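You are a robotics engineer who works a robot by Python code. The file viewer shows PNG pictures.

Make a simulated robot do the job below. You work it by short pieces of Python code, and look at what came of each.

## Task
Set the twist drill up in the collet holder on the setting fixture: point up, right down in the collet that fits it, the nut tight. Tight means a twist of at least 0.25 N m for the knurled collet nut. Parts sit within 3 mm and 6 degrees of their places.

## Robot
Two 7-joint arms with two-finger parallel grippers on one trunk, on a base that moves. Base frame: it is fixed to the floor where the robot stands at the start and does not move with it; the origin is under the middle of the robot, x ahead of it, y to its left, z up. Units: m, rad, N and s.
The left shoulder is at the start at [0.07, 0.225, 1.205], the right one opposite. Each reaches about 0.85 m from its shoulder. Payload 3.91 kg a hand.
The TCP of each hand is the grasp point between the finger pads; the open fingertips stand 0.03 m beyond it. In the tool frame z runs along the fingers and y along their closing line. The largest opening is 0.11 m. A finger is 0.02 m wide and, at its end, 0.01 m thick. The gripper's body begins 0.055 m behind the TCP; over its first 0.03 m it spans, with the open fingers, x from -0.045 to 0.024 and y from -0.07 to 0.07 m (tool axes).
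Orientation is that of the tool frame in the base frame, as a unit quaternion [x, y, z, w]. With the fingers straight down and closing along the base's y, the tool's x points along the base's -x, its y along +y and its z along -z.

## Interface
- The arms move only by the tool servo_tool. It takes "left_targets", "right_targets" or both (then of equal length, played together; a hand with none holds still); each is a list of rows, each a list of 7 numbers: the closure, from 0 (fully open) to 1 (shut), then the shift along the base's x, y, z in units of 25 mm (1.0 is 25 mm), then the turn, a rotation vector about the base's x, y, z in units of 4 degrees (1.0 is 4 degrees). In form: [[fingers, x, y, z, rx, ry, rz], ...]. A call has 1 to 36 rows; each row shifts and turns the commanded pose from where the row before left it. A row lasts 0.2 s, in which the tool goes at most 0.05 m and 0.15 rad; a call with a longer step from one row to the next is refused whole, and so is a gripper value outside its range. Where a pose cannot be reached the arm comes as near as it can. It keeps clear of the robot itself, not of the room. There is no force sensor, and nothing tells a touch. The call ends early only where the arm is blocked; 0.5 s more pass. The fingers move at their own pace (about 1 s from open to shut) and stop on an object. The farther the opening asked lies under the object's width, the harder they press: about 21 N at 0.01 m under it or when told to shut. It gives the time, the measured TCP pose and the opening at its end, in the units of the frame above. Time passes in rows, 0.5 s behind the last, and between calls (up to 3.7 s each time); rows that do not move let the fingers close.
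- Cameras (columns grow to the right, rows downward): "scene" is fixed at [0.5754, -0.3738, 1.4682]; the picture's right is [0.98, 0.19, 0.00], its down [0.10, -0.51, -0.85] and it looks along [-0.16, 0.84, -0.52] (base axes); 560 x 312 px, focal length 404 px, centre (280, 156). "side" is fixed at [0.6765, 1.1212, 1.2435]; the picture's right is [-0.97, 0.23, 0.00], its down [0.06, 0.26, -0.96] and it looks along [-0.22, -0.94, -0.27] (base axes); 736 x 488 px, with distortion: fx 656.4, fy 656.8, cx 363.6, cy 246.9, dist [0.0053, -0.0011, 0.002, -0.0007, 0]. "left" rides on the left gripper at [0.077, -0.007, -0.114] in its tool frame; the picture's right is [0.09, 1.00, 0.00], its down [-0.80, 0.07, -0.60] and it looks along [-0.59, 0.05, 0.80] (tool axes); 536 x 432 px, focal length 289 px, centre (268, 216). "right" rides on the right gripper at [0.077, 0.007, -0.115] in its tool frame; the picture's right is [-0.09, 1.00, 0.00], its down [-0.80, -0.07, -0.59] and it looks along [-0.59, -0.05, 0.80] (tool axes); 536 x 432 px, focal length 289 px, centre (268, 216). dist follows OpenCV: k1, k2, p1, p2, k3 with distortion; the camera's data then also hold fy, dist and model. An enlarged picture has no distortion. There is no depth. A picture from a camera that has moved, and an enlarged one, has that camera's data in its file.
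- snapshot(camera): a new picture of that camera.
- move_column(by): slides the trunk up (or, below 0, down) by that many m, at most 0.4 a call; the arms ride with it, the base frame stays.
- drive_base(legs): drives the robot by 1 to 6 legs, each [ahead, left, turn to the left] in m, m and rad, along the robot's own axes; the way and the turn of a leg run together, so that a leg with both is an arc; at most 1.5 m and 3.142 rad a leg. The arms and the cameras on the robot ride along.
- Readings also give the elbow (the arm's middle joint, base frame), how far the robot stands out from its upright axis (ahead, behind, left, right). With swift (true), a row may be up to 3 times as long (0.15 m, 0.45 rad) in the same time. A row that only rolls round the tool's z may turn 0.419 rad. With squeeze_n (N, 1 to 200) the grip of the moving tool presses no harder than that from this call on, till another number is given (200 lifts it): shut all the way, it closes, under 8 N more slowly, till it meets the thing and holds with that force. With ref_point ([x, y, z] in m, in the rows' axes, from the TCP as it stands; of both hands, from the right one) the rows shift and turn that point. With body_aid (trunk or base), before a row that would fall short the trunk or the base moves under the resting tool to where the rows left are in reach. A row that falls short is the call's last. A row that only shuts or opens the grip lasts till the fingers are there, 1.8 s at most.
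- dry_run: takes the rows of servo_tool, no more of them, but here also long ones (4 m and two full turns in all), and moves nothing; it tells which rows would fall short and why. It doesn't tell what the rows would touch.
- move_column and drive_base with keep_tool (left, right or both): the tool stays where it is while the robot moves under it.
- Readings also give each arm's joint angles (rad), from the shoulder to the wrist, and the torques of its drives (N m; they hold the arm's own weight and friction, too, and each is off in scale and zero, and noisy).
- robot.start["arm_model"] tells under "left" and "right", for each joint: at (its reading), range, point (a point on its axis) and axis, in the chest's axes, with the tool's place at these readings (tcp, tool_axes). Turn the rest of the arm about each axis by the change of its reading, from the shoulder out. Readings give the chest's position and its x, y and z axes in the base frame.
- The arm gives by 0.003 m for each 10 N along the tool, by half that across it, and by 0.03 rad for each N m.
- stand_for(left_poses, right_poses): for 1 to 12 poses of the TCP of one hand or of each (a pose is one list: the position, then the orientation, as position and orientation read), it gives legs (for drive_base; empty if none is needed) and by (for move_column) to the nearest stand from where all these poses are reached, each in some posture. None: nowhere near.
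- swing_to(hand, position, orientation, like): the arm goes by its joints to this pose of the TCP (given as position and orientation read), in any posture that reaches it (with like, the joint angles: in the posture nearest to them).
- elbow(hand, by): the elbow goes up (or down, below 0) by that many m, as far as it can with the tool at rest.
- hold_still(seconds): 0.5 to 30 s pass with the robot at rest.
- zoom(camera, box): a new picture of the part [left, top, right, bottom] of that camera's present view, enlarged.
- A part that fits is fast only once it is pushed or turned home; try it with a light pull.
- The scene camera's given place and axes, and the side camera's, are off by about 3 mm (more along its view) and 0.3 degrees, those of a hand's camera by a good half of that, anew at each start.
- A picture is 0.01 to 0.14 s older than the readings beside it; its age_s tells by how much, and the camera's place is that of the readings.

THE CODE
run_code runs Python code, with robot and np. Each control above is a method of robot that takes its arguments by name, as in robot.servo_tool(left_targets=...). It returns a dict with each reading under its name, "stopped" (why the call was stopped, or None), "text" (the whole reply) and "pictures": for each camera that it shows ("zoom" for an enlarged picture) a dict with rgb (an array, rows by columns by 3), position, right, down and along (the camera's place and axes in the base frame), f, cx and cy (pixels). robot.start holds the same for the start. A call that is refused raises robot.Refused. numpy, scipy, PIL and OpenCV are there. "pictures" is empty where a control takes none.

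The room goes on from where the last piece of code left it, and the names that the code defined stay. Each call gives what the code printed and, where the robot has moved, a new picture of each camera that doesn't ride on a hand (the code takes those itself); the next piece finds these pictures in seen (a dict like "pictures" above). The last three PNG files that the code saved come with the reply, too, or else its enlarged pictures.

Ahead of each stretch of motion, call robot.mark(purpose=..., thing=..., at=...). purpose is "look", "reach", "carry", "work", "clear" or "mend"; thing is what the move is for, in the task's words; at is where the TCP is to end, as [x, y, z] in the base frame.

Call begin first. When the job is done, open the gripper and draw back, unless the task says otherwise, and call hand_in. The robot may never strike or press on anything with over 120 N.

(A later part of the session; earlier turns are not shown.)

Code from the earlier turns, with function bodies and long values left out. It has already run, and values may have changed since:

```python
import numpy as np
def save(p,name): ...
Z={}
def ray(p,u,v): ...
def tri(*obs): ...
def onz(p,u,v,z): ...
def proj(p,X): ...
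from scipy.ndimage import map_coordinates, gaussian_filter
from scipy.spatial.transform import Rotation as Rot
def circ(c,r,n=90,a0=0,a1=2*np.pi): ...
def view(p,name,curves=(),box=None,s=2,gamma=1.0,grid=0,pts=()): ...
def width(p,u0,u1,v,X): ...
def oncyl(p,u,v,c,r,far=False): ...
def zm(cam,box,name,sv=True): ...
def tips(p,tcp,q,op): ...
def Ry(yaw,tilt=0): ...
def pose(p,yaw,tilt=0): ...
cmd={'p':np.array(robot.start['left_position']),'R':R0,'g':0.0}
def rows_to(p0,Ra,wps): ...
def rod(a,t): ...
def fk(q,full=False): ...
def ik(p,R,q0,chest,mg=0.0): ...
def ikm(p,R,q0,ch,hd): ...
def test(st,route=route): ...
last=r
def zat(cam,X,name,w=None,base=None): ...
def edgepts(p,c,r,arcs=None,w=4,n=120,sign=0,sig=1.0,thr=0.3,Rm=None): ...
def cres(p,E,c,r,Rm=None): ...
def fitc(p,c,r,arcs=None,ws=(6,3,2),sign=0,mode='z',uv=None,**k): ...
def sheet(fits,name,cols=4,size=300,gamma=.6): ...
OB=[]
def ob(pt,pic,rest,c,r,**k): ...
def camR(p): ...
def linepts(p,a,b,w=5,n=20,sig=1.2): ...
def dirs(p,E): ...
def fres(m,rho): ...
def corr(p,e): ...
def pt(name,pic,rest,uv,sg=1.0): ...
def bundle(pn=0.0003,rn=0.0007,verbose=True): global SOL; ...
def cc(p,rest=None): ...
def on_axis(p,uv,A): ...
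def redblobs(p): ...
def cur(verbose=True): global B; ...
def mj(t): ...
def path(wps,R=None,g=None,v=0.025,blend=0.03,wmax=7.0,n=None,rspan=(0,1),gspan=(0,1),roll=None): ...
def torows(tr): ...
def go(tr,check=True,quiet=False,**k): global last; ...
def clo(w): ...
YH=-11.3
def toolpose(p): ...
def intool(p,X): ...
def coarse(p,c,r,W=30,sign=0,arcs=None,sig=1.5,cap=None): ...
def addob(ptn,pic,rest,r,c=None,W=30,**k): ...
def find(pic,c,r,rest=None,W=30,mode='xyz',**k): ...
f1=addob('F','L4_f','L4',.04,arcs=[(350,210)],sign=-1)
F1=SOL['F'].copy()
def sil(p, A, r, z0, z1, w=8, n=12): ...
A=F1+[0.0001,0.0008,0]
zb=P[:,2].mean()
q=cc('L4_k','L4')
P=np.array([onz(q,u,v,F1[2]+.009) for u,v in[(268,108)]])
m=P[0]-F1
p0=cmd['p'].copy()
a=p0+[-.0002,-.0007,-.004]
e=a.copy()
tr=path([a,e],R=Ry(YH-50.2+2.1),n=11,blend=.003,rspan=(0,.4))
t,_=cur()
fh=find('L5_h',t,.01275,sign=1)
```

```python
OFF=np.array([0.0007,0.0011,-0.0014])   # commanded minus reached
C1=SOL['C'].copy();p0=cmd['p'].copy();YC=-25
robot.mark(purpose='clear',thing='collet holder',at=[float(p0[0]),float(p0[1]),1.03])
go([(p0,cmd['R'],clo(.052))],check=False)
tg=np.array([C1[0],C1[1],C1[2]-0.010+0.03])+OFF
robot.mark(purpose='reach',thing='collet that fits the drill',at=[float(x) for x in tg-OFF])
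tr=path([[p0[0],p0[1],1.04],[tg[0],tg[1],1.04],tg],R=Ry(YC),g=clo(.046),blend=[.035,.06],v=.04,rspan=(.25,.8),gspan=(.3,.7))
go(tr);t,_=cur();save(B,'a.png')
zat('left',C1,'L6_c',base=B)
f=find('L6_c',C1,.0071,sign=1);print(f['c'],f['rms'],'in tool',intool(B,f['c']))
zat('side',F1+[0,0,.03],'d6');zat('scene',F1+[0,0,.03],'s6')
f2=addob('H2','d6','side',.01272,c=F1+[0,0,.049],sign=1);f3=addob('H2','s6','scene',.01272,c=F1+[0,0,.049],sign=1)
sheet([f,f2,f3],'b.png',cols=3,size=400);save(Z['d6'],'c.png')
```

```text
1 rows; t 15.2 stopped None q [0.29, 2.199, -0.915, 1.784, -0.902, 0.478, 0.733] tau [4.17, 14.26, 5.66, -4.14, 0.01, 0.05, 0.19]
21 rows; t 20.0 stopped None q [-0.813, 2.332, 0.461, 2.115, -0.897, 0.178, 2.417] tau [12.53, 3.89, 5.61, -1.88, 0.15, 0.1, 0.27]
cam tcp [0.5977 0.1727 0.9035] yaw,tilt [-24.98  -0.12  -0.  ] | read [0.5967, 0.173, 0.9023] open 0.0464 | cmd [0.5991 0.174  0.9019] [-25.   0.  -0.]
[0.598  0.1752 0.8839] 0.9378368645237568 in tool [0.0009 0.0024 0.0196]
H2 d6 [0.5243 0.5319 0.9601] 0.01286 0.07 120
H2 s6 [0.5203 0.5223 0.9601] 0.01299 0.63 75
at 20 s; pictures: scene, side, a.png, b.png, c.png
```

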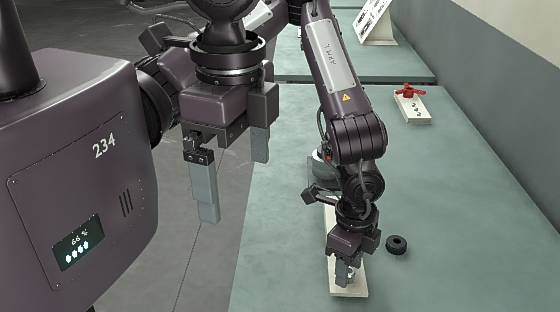

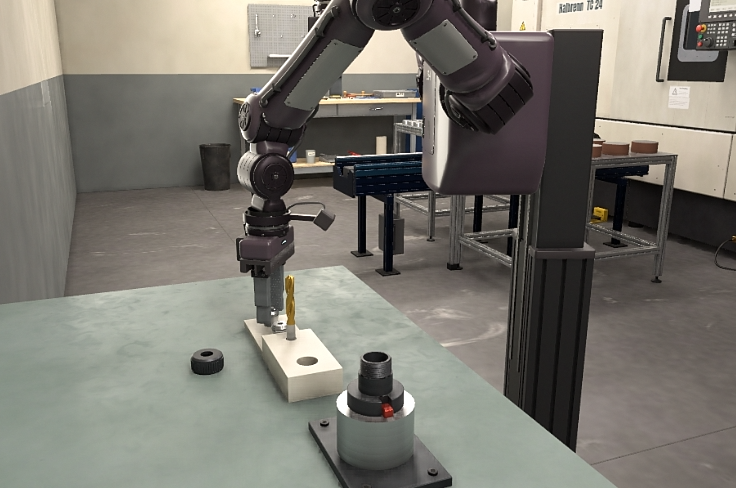

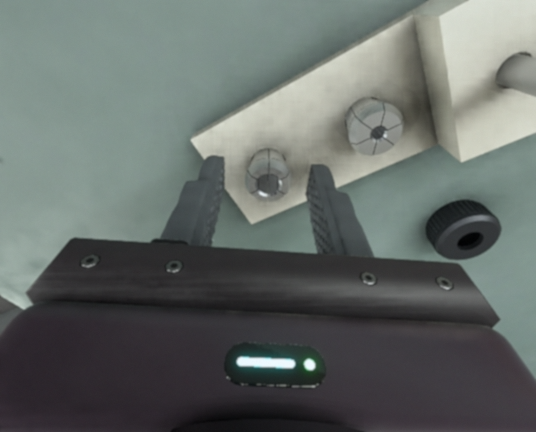

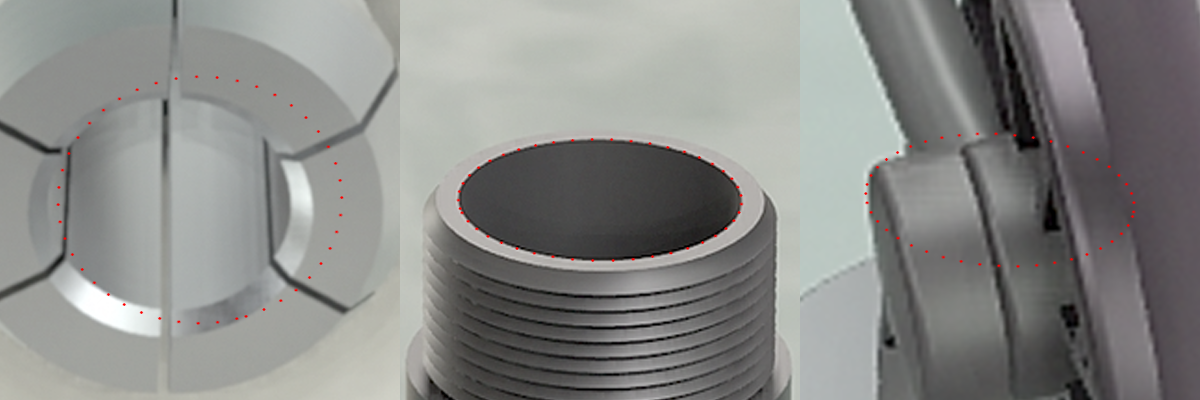

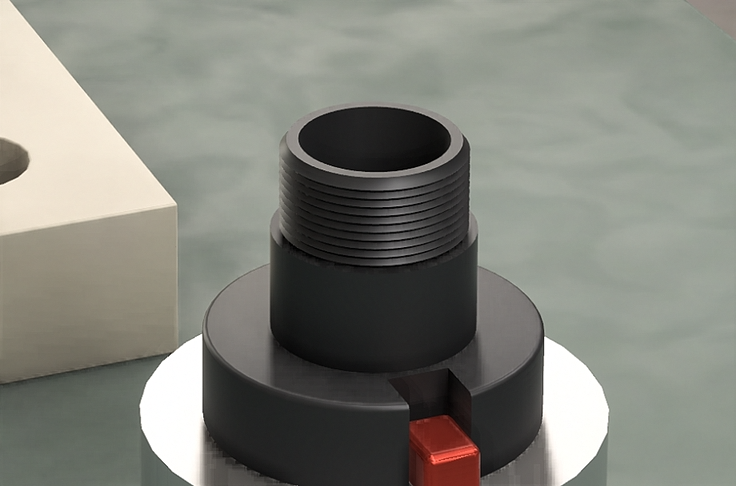

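```python
del OB[-1]
q=cc('d6','side');f=fitc(q,F1+[0,0,.049],.01272,sign=1);print('holder top on axis',on_axis(q,f['uv'],F1)-F1)
f=find('L6_c',C1,.0071,sign=0);print(f['c'],f['rms'],'in tool',intool(B,f['c']))
f2=find('L6_c',f['c'],.0106,sign=0,W=3,mode='z');print(f2['c'],f2['r'],f2['rms'])
fn=None
zat('left',SOL['N'],'L6_n',base=B);fn=addob('N','L6_n','L6',.0084,sign=1)
sheet([f,f2,fn],'b.png',cols=3,size=400);view(Z['L6_c'],'a.png',s=2,grid=40)
```

```text
holder top on axis [ 0.0002 -0.      0.0498]
[0.5977 0.1737 0.8847] 0.19652284696514033 in tool [0.0005 0.0009 0.0187]
[0.5977 0.1737 0.8847] 0.010634432921093553 0.13921626716796803
N L6_n [0.694  0.2838 0.8703] 0.00841 0.15 120
at 20 s; pictures: b.png, a.png
```

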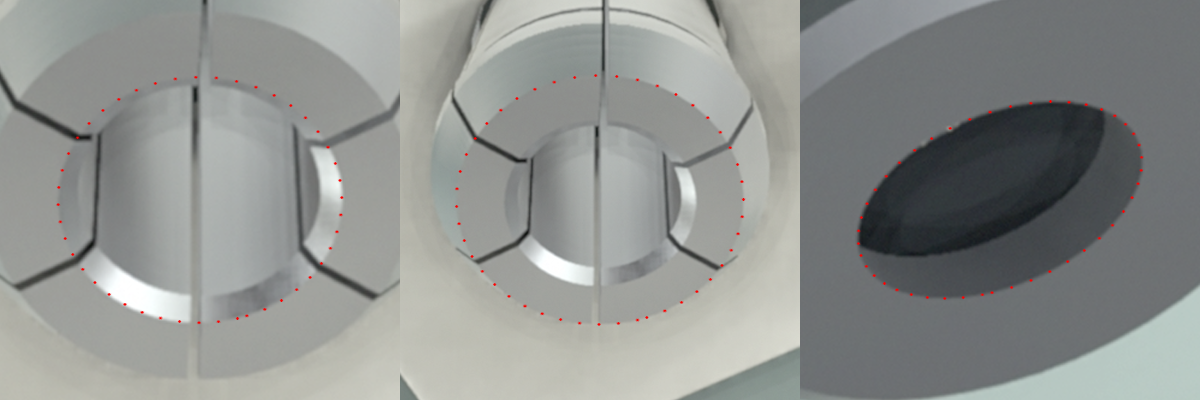

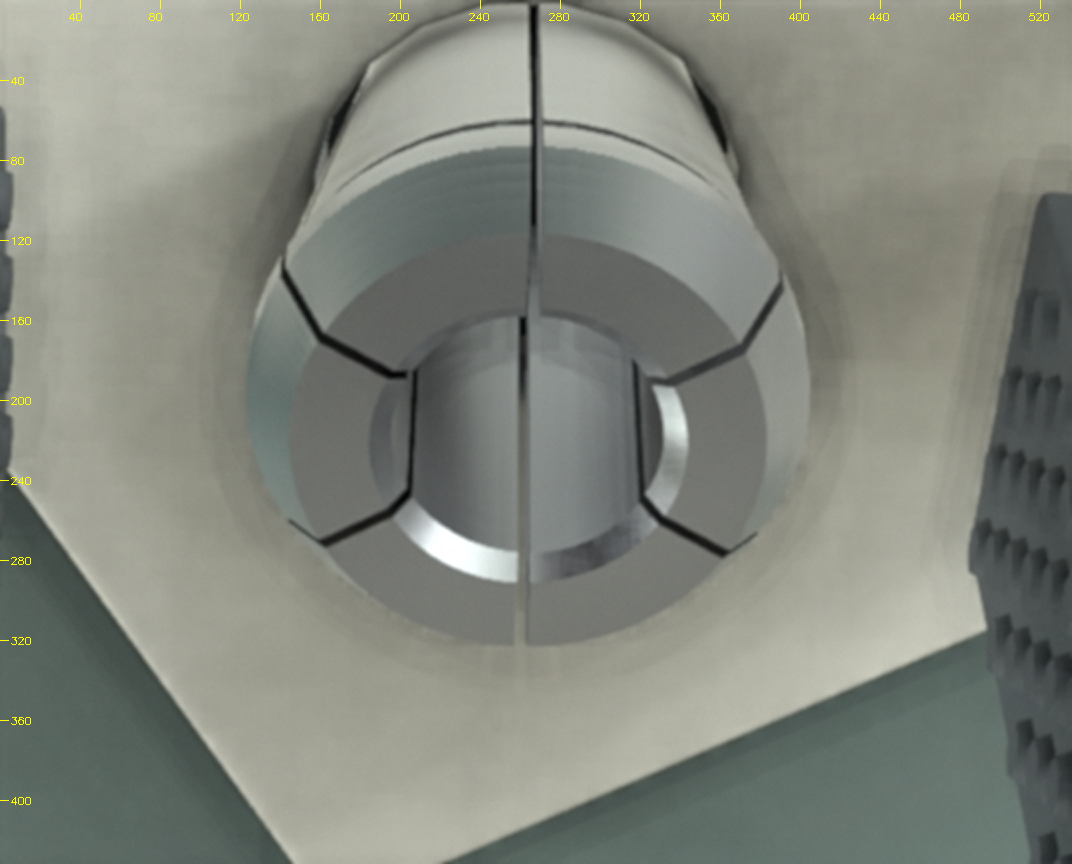

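```python
t,Rt=toolpose(B);d=Rt@np.array([0,0.0009,0]);d[2]=0
go([(cmd['p']+d,cmd['R'],clo(.038)),(cmd['p']+d,cmd['R'],1.0)]);t,_=cur()
zat('left',C1,'L7_c',base=B)
f=find('L7_c',C1,.0071,sign=0);print(f['c'],f['rms'],'in tool',intool(B,f['c']))
view(Z['L7_c'],'a.png',s=2,grid=40)
if 0.02<last['left_opening']<0.028 and np.abs(intool(B,f['c'])[:2]).max()<.002:
    p0=cmd['p'].copy();HT=F1+[0,0,.0498]
    tg=np.array([HT[0],HT[1],HT[2]+.006+.034+.0195])+OFF
    robot.mark(purpose='carry',thing='collet that fits the drill',at=[float(HT[0]),float(HT[1]),float(HT[2]+.03)])
    tr=path([[p0[0],p0[1],1.058],[tg[0],tg[1],1.058],tg],blend=[.07,.035],v=.038)
    go(tr);t,_=cur()
    zat('side',HT+[0,0,.015],'d8');zat('scene',HT+[0,0,.015],'s8');save(Z['d8'],'b.png')
    zat('left',t-[0,0,.0195],'L8_c',base=B);zat('left',HT,'L8_h',w=120,base=B);view(Z['L8_h'],'c.png',s=2,gamma=.6,grid=40)
    f=find('L8_c',t-[0,0,.0195],.0071,sign=0);print(f['c'],f['rms'],'in tool',intool(B,f['c']))
```

```text
2 rows; t 21.0 stopped None q [-0.813, 2.33, 0.459, 2.114, -0.895, 0.182, 2.41] tau [12.97, 3.37, 5.48, -1.79, 0.05, -0.01, 0.23]
cam tcp [0.599  0.1736 0.9028] yaw,tilt [-24.99  -0.08  -0.1 ] | read [0.5987, 0.1731, 0.9028] open 0.0248 | cmd [0.5995 0.1748 0.9019] [-25.   0.  -0.]
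[0.5984 0.1738 0.8838] 0.23750209179694498 in tool [0.0007 0.     0.0189]
21 rows; t 25.5 stopped None q [0.405, 2.248, -0.833, 1.77, -1.119, 0.536, 1.246] tau [3.86, 13.4, 6.23, -4.49, 0.11, -0.04, 0.28]
cam tcp [0.5248 0.5355 1.0198] yaw,tilt [-25.03  -0.06  -0.2 ] | read [0.5246, 0.5353, 1.0188] open 0.0247 | cmd [0.526 0.535 1.019] [-25.   0.  -0.]
[0.5243 0.5357 1.0006] 0.20541207835284594 in tool [0.0006 0.     0.0191]
at 26 s; pictures: scene, side, a.png, b.png, c.png
```

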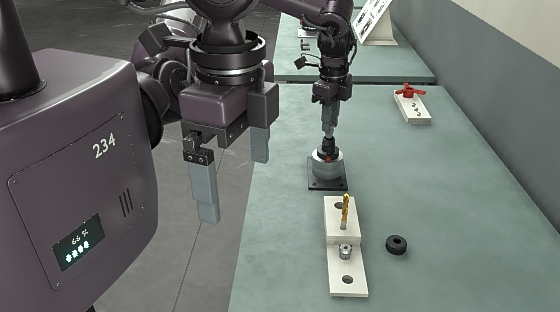

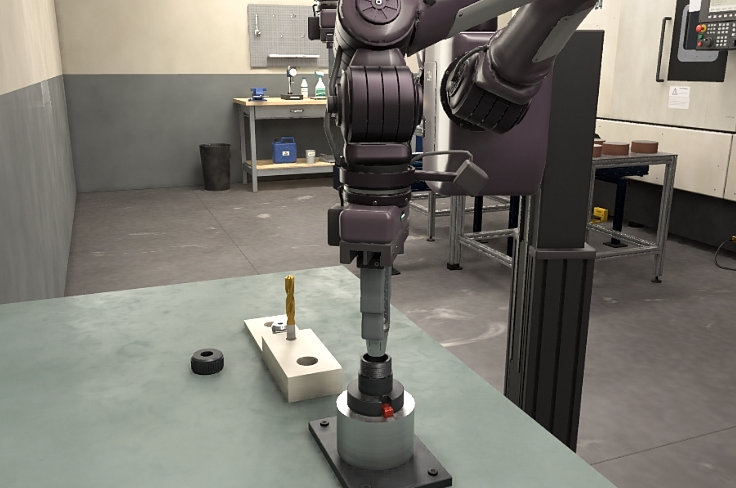

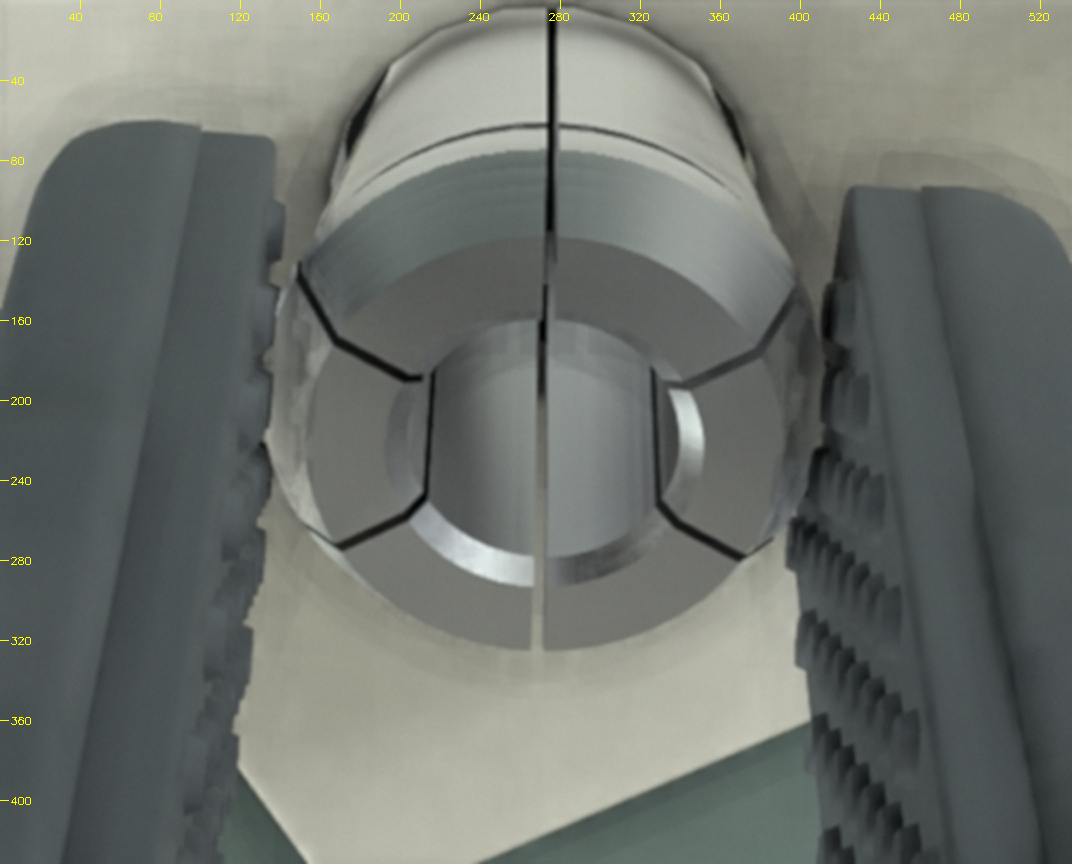

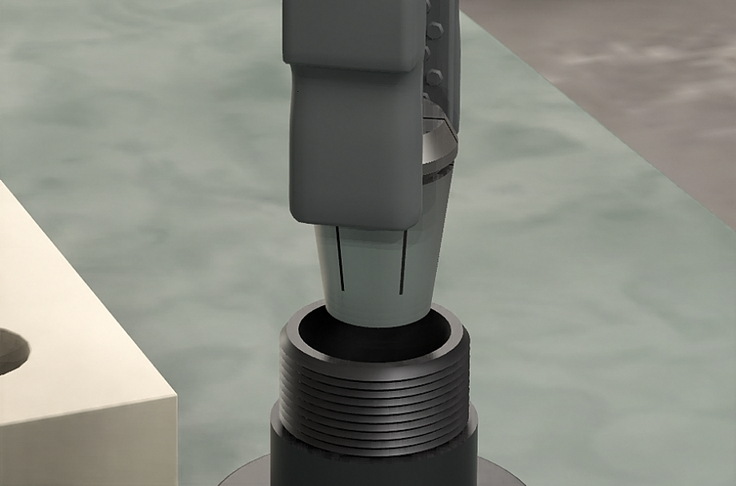

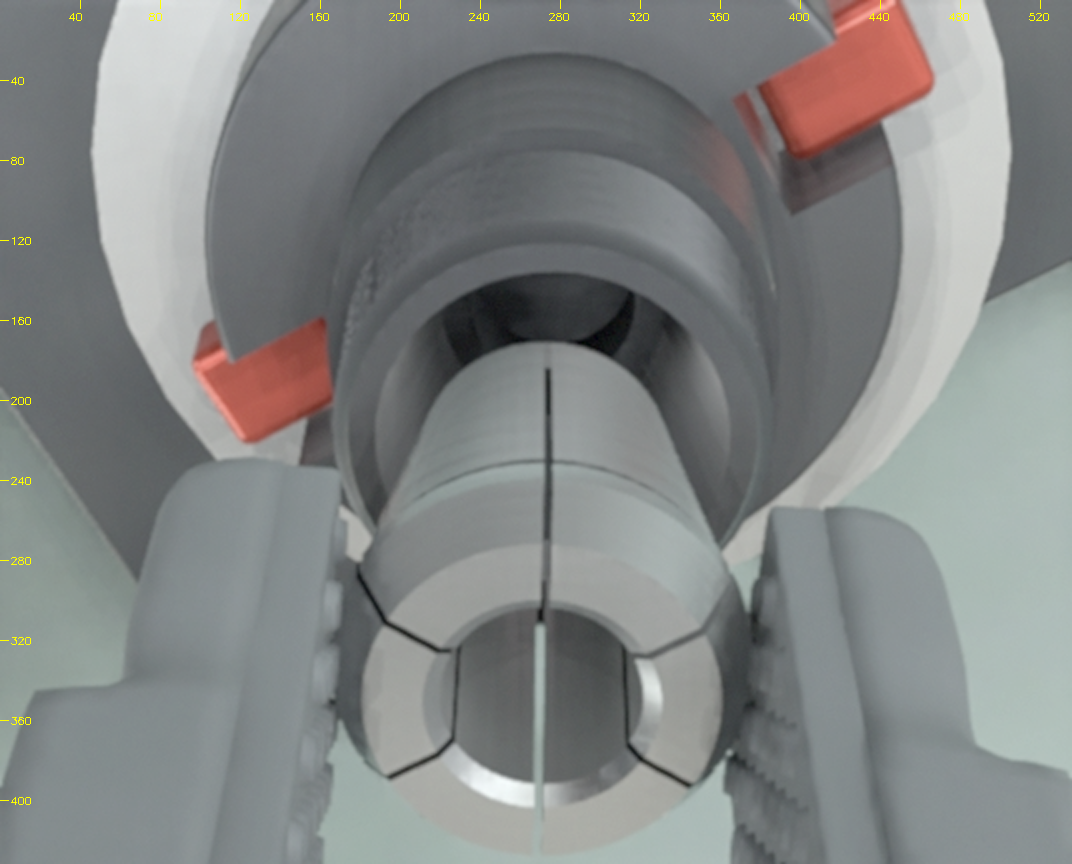

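```python
fh=find('L8_h',HT,.01272,sign=1,arcs=[(350,190)],mode='xy');print('holder',fh['c'],fh['rms'],'in tool',intool(B,fh['c']),'collet-holder',f['c']-fh['c'])
fh2=find('L8_h',HT,.01272,sign=1,arcs=[(350,190)],mode='xyz');print(fh2['c'])
for pic,rest in[('d8','side'),('s8','scene')]:
    s,o=sil(cc(pic,rest),F1,.0093,.969,.974,n=4,w=12);print(pic,s);print(np.round(o*1000,2).T)
    s,o=sil(cc(pic,rest),F1,.016,.948,.956,n=4);print(np.round(o*1000,2).T)
q=cc('d8','side');print('collet bottom',oncyl(q,378,327,F1+[-.001,0,0],.0085))
view(cc('s8','scene'),'a.png',s=2)
```

```text
holder [0.5256 0.5352 0.9609] 0.7679398336341658 in tool [-0.0008  0.0002  0.0589] collet-holder [-0.0013  0.0005  0.0397]
[0.5247 0.5354 0.9631]
d8 [-0.968  0.251]
[[969.   970.67 972.33 974.  ]
 [  0.37   0.37   0.38   0.38]
 [ 18.48  19.    19.47  19.93]]
[[948.   950.67 953.33 956.  ]
 [  0.08   0.16   0.28   0.37]
 [ 31.31  31.08  30.94  30.76]]
s8 [0.9986 0.0525]
[[969.   970.67 972.33 974.  ]
 [ -0.4   -0.49  -0.47  -0.45]
 [ 18.39  18.98  19.36  19.83]]
[[948.   950.67 953.33 956.  ]
 [  0.3    0.21   0.24   0.26]
 [ 32.26  31.83  31.61  31.83]]
collet bottom [0.527  0.5419 0.9652]
at 26 s; pictures: a.png
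```

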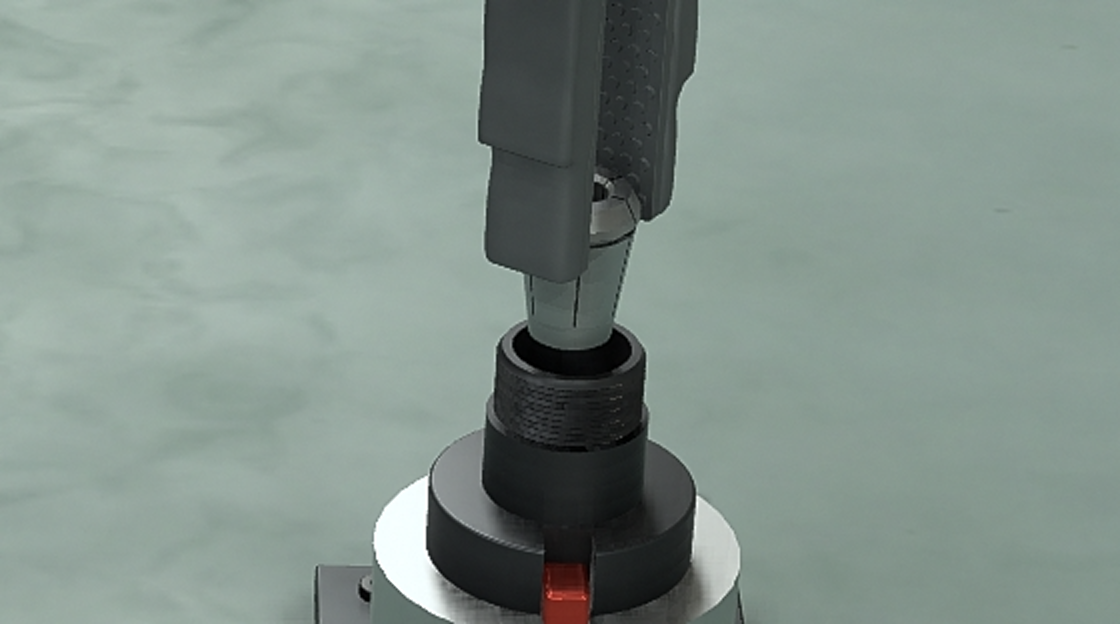

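```python
p0=cmd['p'].copy();a=p0+[.0006,-.0002,-.004];e=a.copy();e[2]=p0[2]-.0275
go(path([a,e],n=6,blend=.003));t,_=cur()
zat('side',HT+[0,0,.005],'d9');save(Z['d9'],'a.png')
zat('side',t+[0,0,.05],'d9g',w=150);t,Rt=toolpose(B)
L=[np.array([[x,y,-.055] for x in np.linspace(-.045,.024,24)])@Rt.T+t for y in(-.07,0,.07)]
view(cc('d9g','side'),'b.png',L,s=1.5,gamma=.6)
zm('scene',[170,80,300,190],'s_grip',False);view(Z['s_grip'],'c.png',s=2,gamma=.6)
```

```text
6 rows; t 27.0 stopped None q [0.412, 2.203, -0.88, 1.775, -1.077, 0.485, 1.262] tau [4.11, 13.3, 6.5, -3.81, 0.04, -0.07, 0.26]
cam tcp [0.5242 0.534  0.9929] yaw,tilt [-24.97  -0.12  -0.05] | read [0.5244, 0.5345, 0.9942] open 0.0247 | cmd [0.5266 0.5348 0.9915] [-25.   0.  -0.]
at 27 s; pictures: scene, side, a.png, b.png, c.png
```

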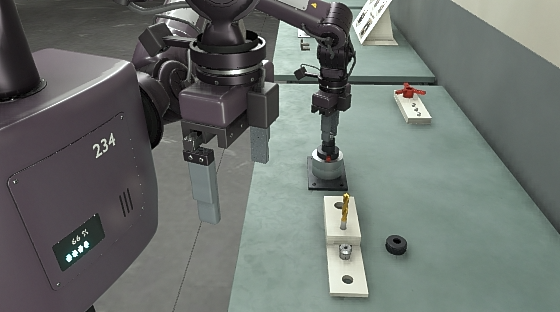

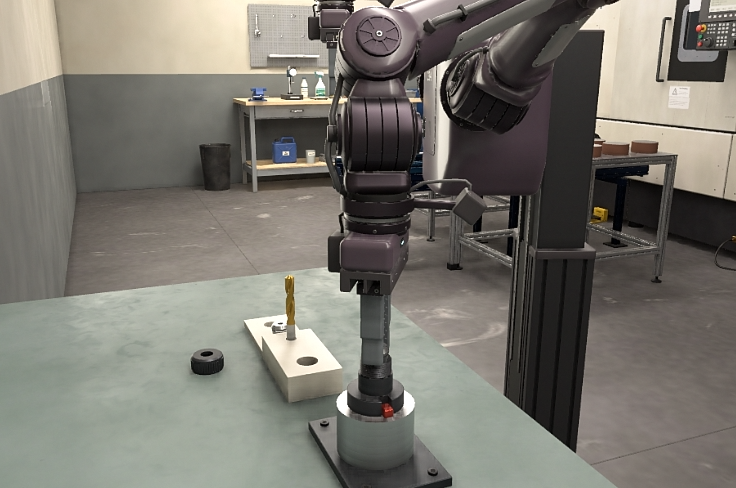

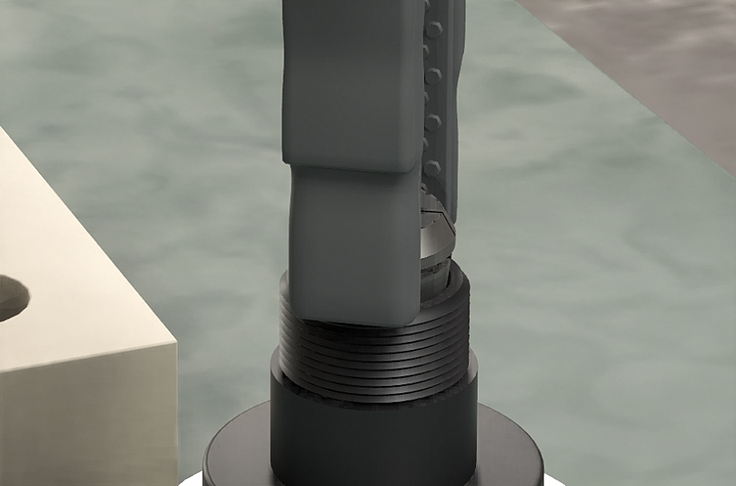

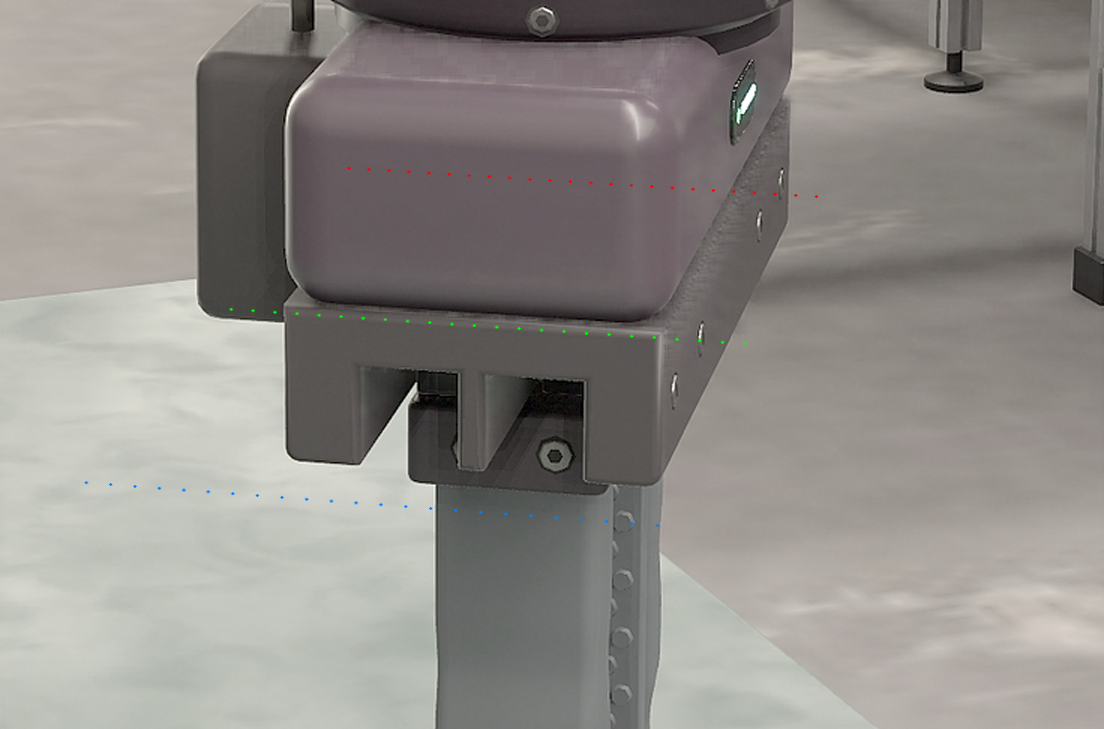

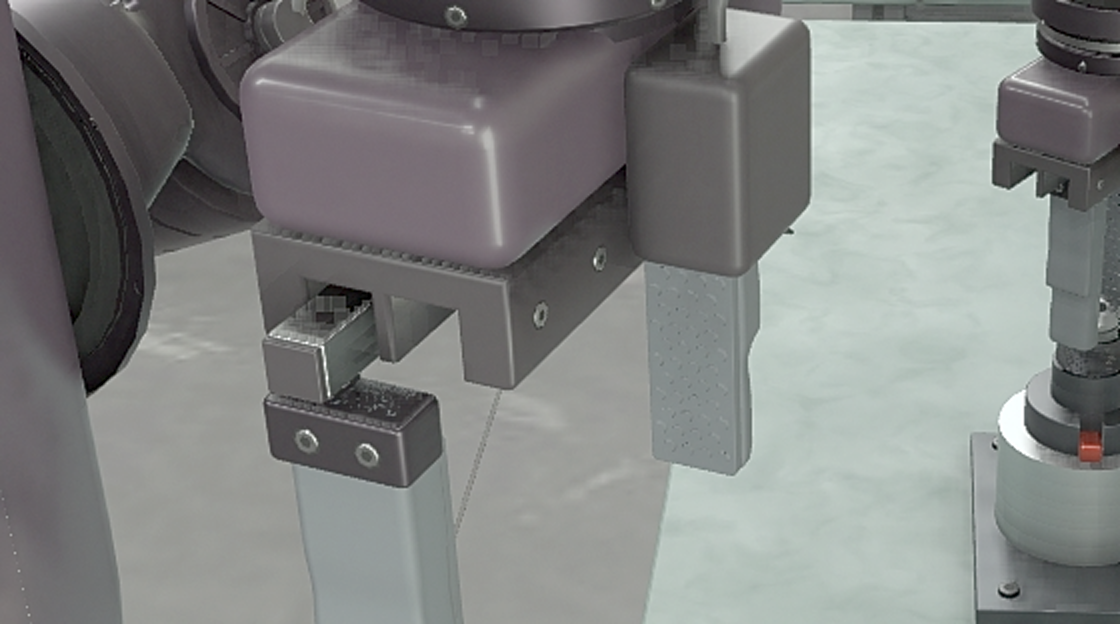

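```python
D1=SOL['D'].copy();print(D1)
zat('side',D1-[0,0,.045],'d9d');zat('scene',D1-[0,0,.045],'s9d')
for pic,rest in[('d9d','side'),('s9d','scene')]:
    s,o=sil(cc(pic,rest),D1,.006,.886,.902,n=5,w=7);print(pic,s);print(np.round(o*1000,2).T)
    s,o=sil(cc(pic,rest),D1,.006,.960,.969,n=4,w=7);print(np.round(o*1000,2).T)
s,o=sil(cc('L1_d','L1'),D1,.006,.886,.900,n=5,w=8);print(s);print(np.round(o*1000,2).T)
ax=np.array([[D1[0],D1[1],z] for z in np.linspace(.883,D1[2],30)])
view(cc('d9d','side'),'a.png',[ax],box=[250,0,490,486],s=2);view(cc('s9d','scene'),'b.png',[ax],box=[180,0,380,312],s=3)
```

```text
[0.5811 0.2898 0.9736]
d9d [-0.9934  0.1147]
[[886.   890.   894.   898.   902.  ]
 [ -0.15  -0.17  -0.27  -0.89  -0.19]
 [ 11.93  11.84  12.09  13.38  11.98]]
[[960.   963.   966.   969.  ]
 [ -0.08  -0.08  -0.03   0.01]
 [ 11.76  11.8   11.76  11.71]]
s9d [ 0.9999 -0.0126]
[[886.   890.   894.   898.   902.  ]
 [  0.18   0.14   0.16   0.19   0.21]
 [ 13.14  11.93  11.89  11.89  11.79]]
[[960.   963.   966.   969.  ]
 [  0.12   0.12   0.2   -0.56]
 [ 11.83  11.83  11.73  10.01]]
[-0.8795 -0.476 ]
[[886.   889.5  893.   896.5  900.  ]
 [ -0.15  -0.16   0.07  -0.01  -0.2 ]
 [ 12.    11.9   12.51   9.02  10.74]]
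at 27 s; pictures: a.png, b.png
```

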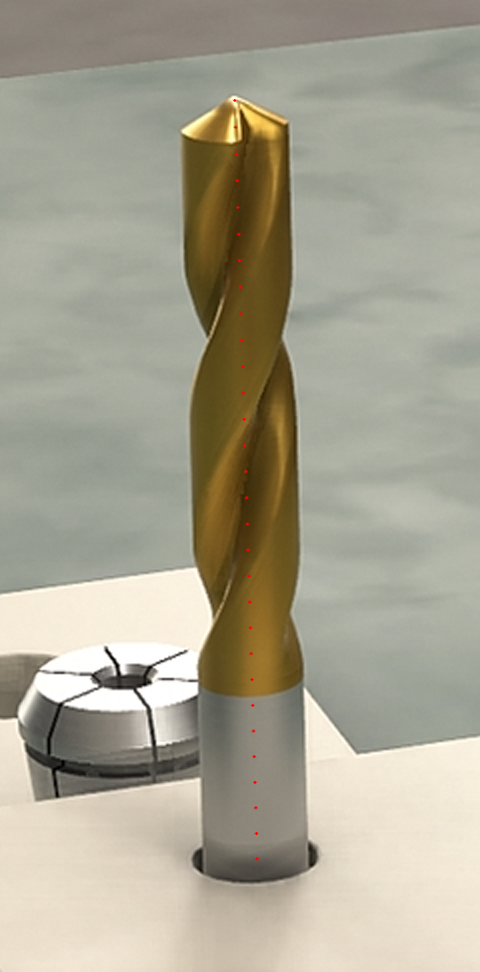

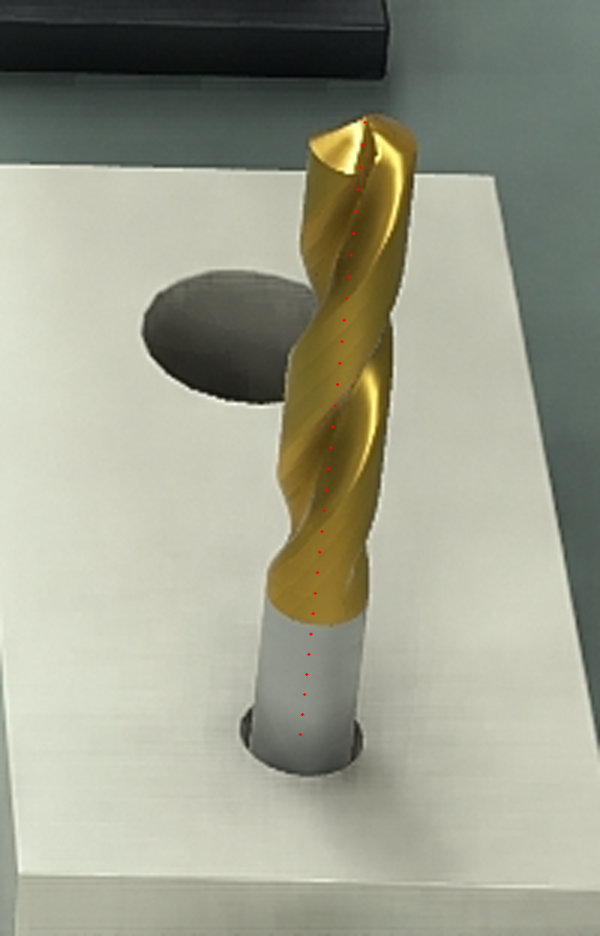

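```python
p0=cmd['p'].copy()
robot.mark(purpose='clear',thing='collet that fits the drill',at=[float(HT[0]),float(HT[1]),1.03])
go([(p0,cmd['R'],clo(.040))],check=False)
OFF=np.array([0.0011,0.0008,-0.0012])
tg=np.array([D1[0],D1[1],D1[2]-.028])+OFF
robot.mark(purpose='reach',thing='twist drill',at=[float(x) for x in tg-OFF])
tr=path([[p0[0],p0[1],1.035],[tg[0],tg[1],1.035],tg],g=clo(.034),blend=[.025,.028],v=.034,gspan=(.3,.6))
go(tr);t,_=cur();save(B,'a.png')
zat('left',[D1[0],D1[1],.895],'L10_d',base=B);view(Z['L10_d'],'b.png',s=2,grid=40)
zat('side',HT+[0,0,.0],'d10');save(Z['d10'],'c.png');zat('scene',HT,'s10')
s,o=sil(cc('L10_d'),t,.006,.888,.902,n=5,w=20);print(s);print(np.round(o*1000,2).T)
```

```text
1 rows; t 27.8 stopped None q [0.408, 2.199, -0.878, 1.77, -1.077, 0.485, 1.26] tau [4.24, 13.46, 6.09, -3.75, 0.06, 0.02, 0.23]
17 rows; t 31.7 stopped None q [-0.248, 2.089, -0.017, 2.157, -1.049, 0.255, 2.051] tau [9.75, 8.57, 5.59, -2.52, 0.08, 0.05, 0.19]
cam tcp [0.5793 0.2902 0.9459] yaw,tilt [-25.02   0.01   0.18] | read [0.58, 0.2897, 0.9457] open 0.0339 | cmd [0.5822 0.2906 0.9444] [-25.   0.  -0.]
[-0.3487 -0.9372]
[[888.   891.5  895.   898.5  902.  ]
 [ -1.44  -1.4    0.2   -0.83  -1.28]
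 [ 11.88  11.88   8.61  10.67  11.59]]
at 32 s; pictures: scene, side, a.png, b.png, c.png
```

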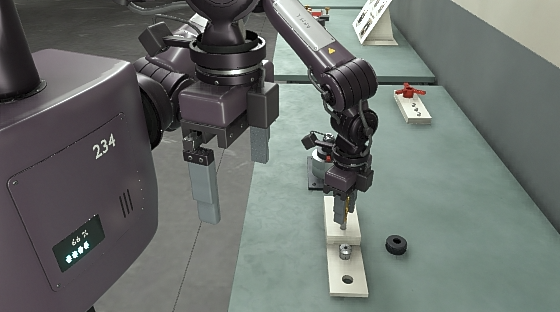

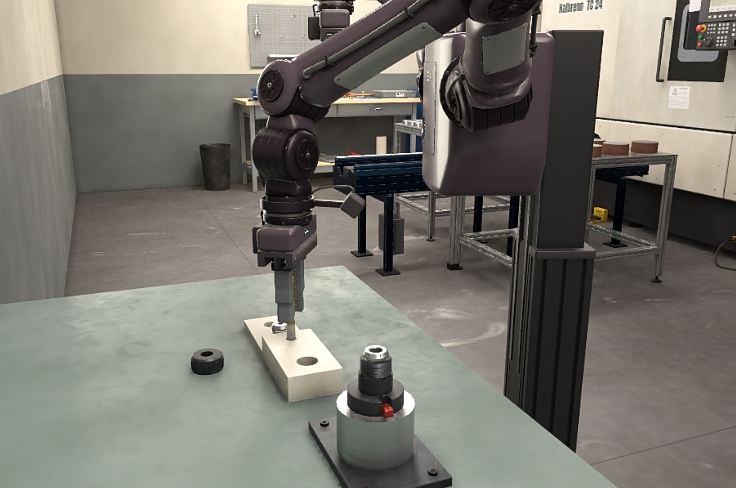

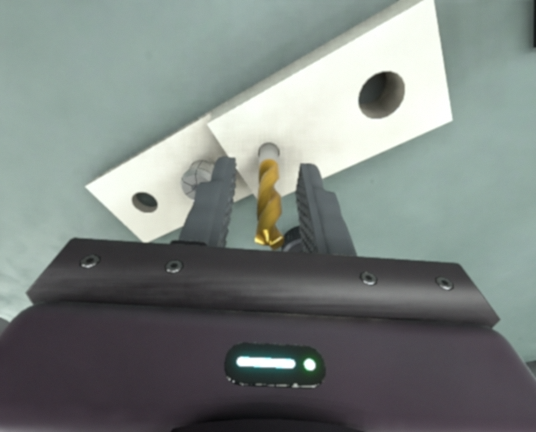

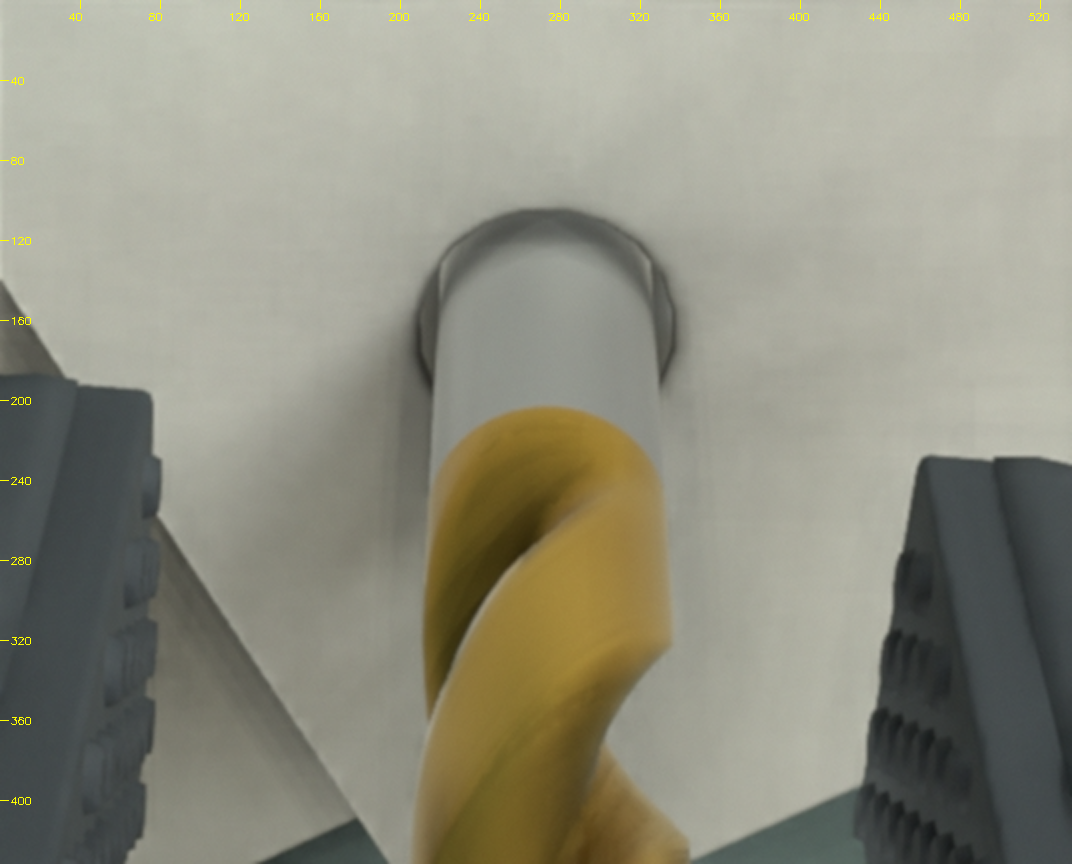

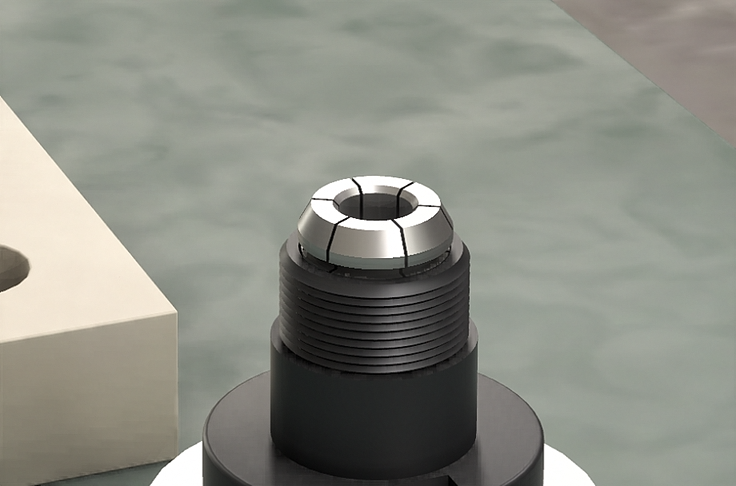

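```python
q=cc('d10','side');f=find('d10',HT+[0,0,.008],.0071,rest='side',mode='z',sign=0,W=12);CT=on_axis(q,f['uv'],F1);print('collet top',CT-HT,f['r'],f['rms'])
fh=find('L10_d',[D1[0],D1[1],.8832],.0072,arcs=[(340,200)],sign=1,mode='z');print('hole',intool(B,fh['c']),fh['r'],fh['rms'])
zat('left',D1,'L10_t',base=B);view(Z['L10_t'],'b.png',s=2,grid=40)
sheet([f,fh],'a.png',cols=2,size=400)
zat('side',D1-[0,0,.06],'d10d');t,Rt=toolpose(B);view(cc('d10d','side'),'c.png',tips(None,t,Rot.from_matrix(Rt).as_quat(),.034),s=1.5)
```

```text
collet top [ 0.0001 -0.      0.0079] 0.007151617273682051 0.06278519135551369
hole [-0.0006  0.0013  0.0627] 0.0072843440649269136 0.37198305719929037
at 32 s; pictures: b.png, a.png, c.png
```

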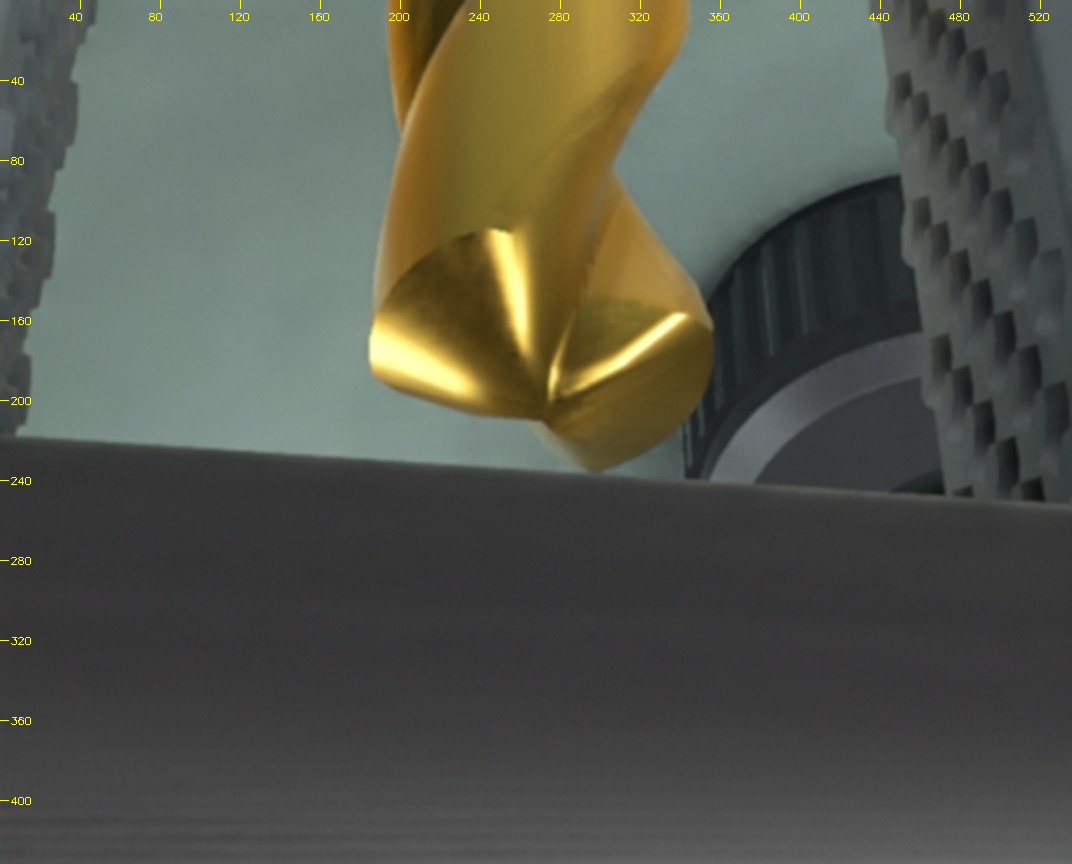

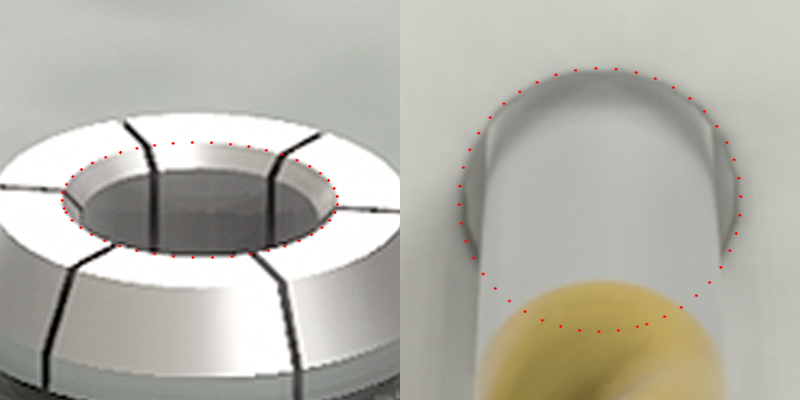

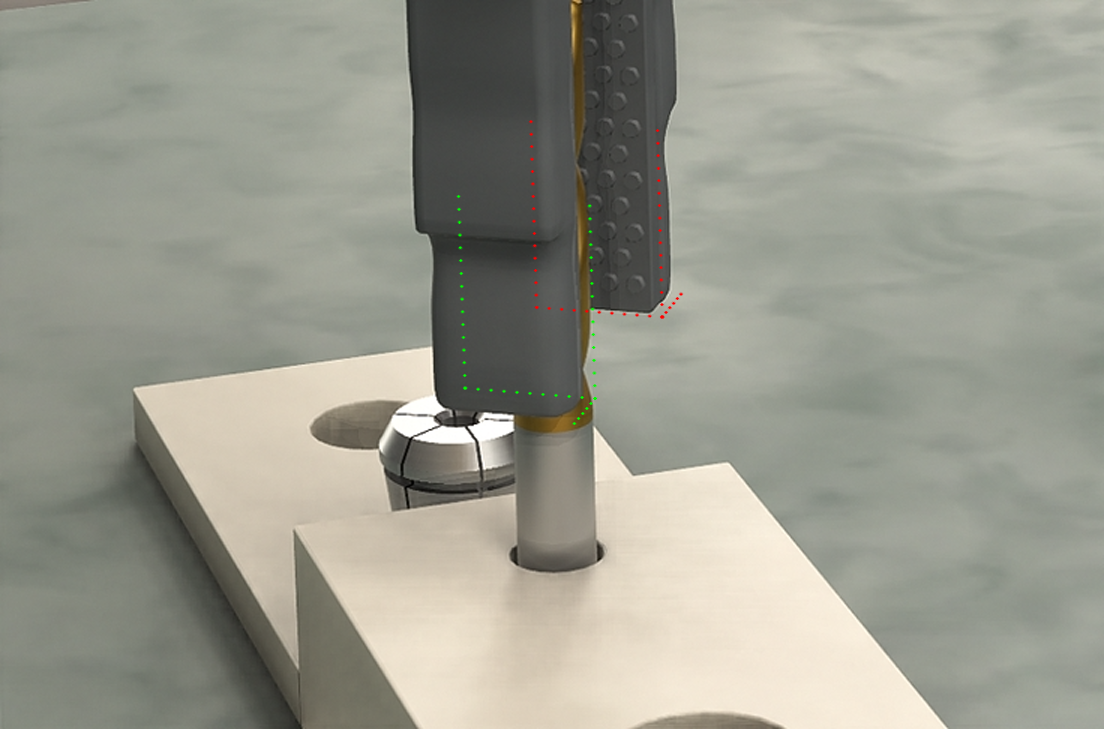

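```python
t,Rt=toolpose(B);d=Rt@np.array([-0.0003,0.0013,0]);d[2]=0
go([(cmd['p']+d,cmd['R'],clo(.024)),(cmd['p']+d,cmd['R'],1.0)]);t,_=cur()
zat('left',[D1[0],D1[1],.895],'L11_d',base=B);view(Z['L11_d'],'a.png',s=1.5,grid=40)
s,o=sil(cc('L11_d'),t,.006,.888,.892,n=3,w=10);print(s);print(np.round(o*1000,2).T)
if 0.007<last['left_opening']<0.014:
    p0=cmd['p'].copy();dd=CT-D1
    tg=np.array([p0[0]+dd[0],p0[1]+dd[1],p0[2]+.1255])
    robot.mark(purpose='carry',thing='twist drill',at=[float(CT[0]),float(CT[1]),1.024])
    tr=path([[p0[0],p0[1],p0[2]+.145],[tg[0],tg[1],p0[2]+.145],tg],blend=[.085,.018],v=.03)
    go(tr);t,_=cur()
    zat('side',CT+[0,0,.02],'d12');zat('scene',CT+[0,0,.02],'s12');save(Z['d12'],'b.png')
    zat('left',CT+[0,0,.012],'L12_c',base=B);view(Z['L12_c'],'c.png',s=2,gamma=.8,grid=40)
```

```text
2 rows; t 32.9 stopped None q [-0.244, 2.086, -0.023, 2.155, -1.049, 0.251, 2.046] tau [9.65, 9.49, 5.89, -1.82, 0.0, 0.02, 0.26]
cam tcp [0.5819 0.2904 0.9451] yaw,tilt [-24.95  -0.19   0.08] | read [0.5808, 0.2909, 0.9459] open 0.0115 | cmd [0.583  0.2916 0.9444] [-25.   0.  -0.]
[-0.3479 -0.9375]
[[888.   890.   892.  ]
 [ -0.17  -0.16  -0.17]
 [ 11.96  11.99  11.95]]
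19 rows; t 36.9 stopped None q [0.374, 2.332, -0.744, 1.738, -1.194, 0.642, 1.204] tau [4.79, 13.06, 6.1, -4.63, 0.13, -0.07, 0.27]
cam tcp [0.5259 0.5356 1.0722] yaw,tilt [-24.92  -0.04  -0.01] | read [0.5257, 0.5354, 1.0711] open 0.0115 | cmd [0.5273 0.5357 1.0699] [-25.   0.  -0.]
at 37 s; pictures: scene, side, a.png, b.png, c.png
```

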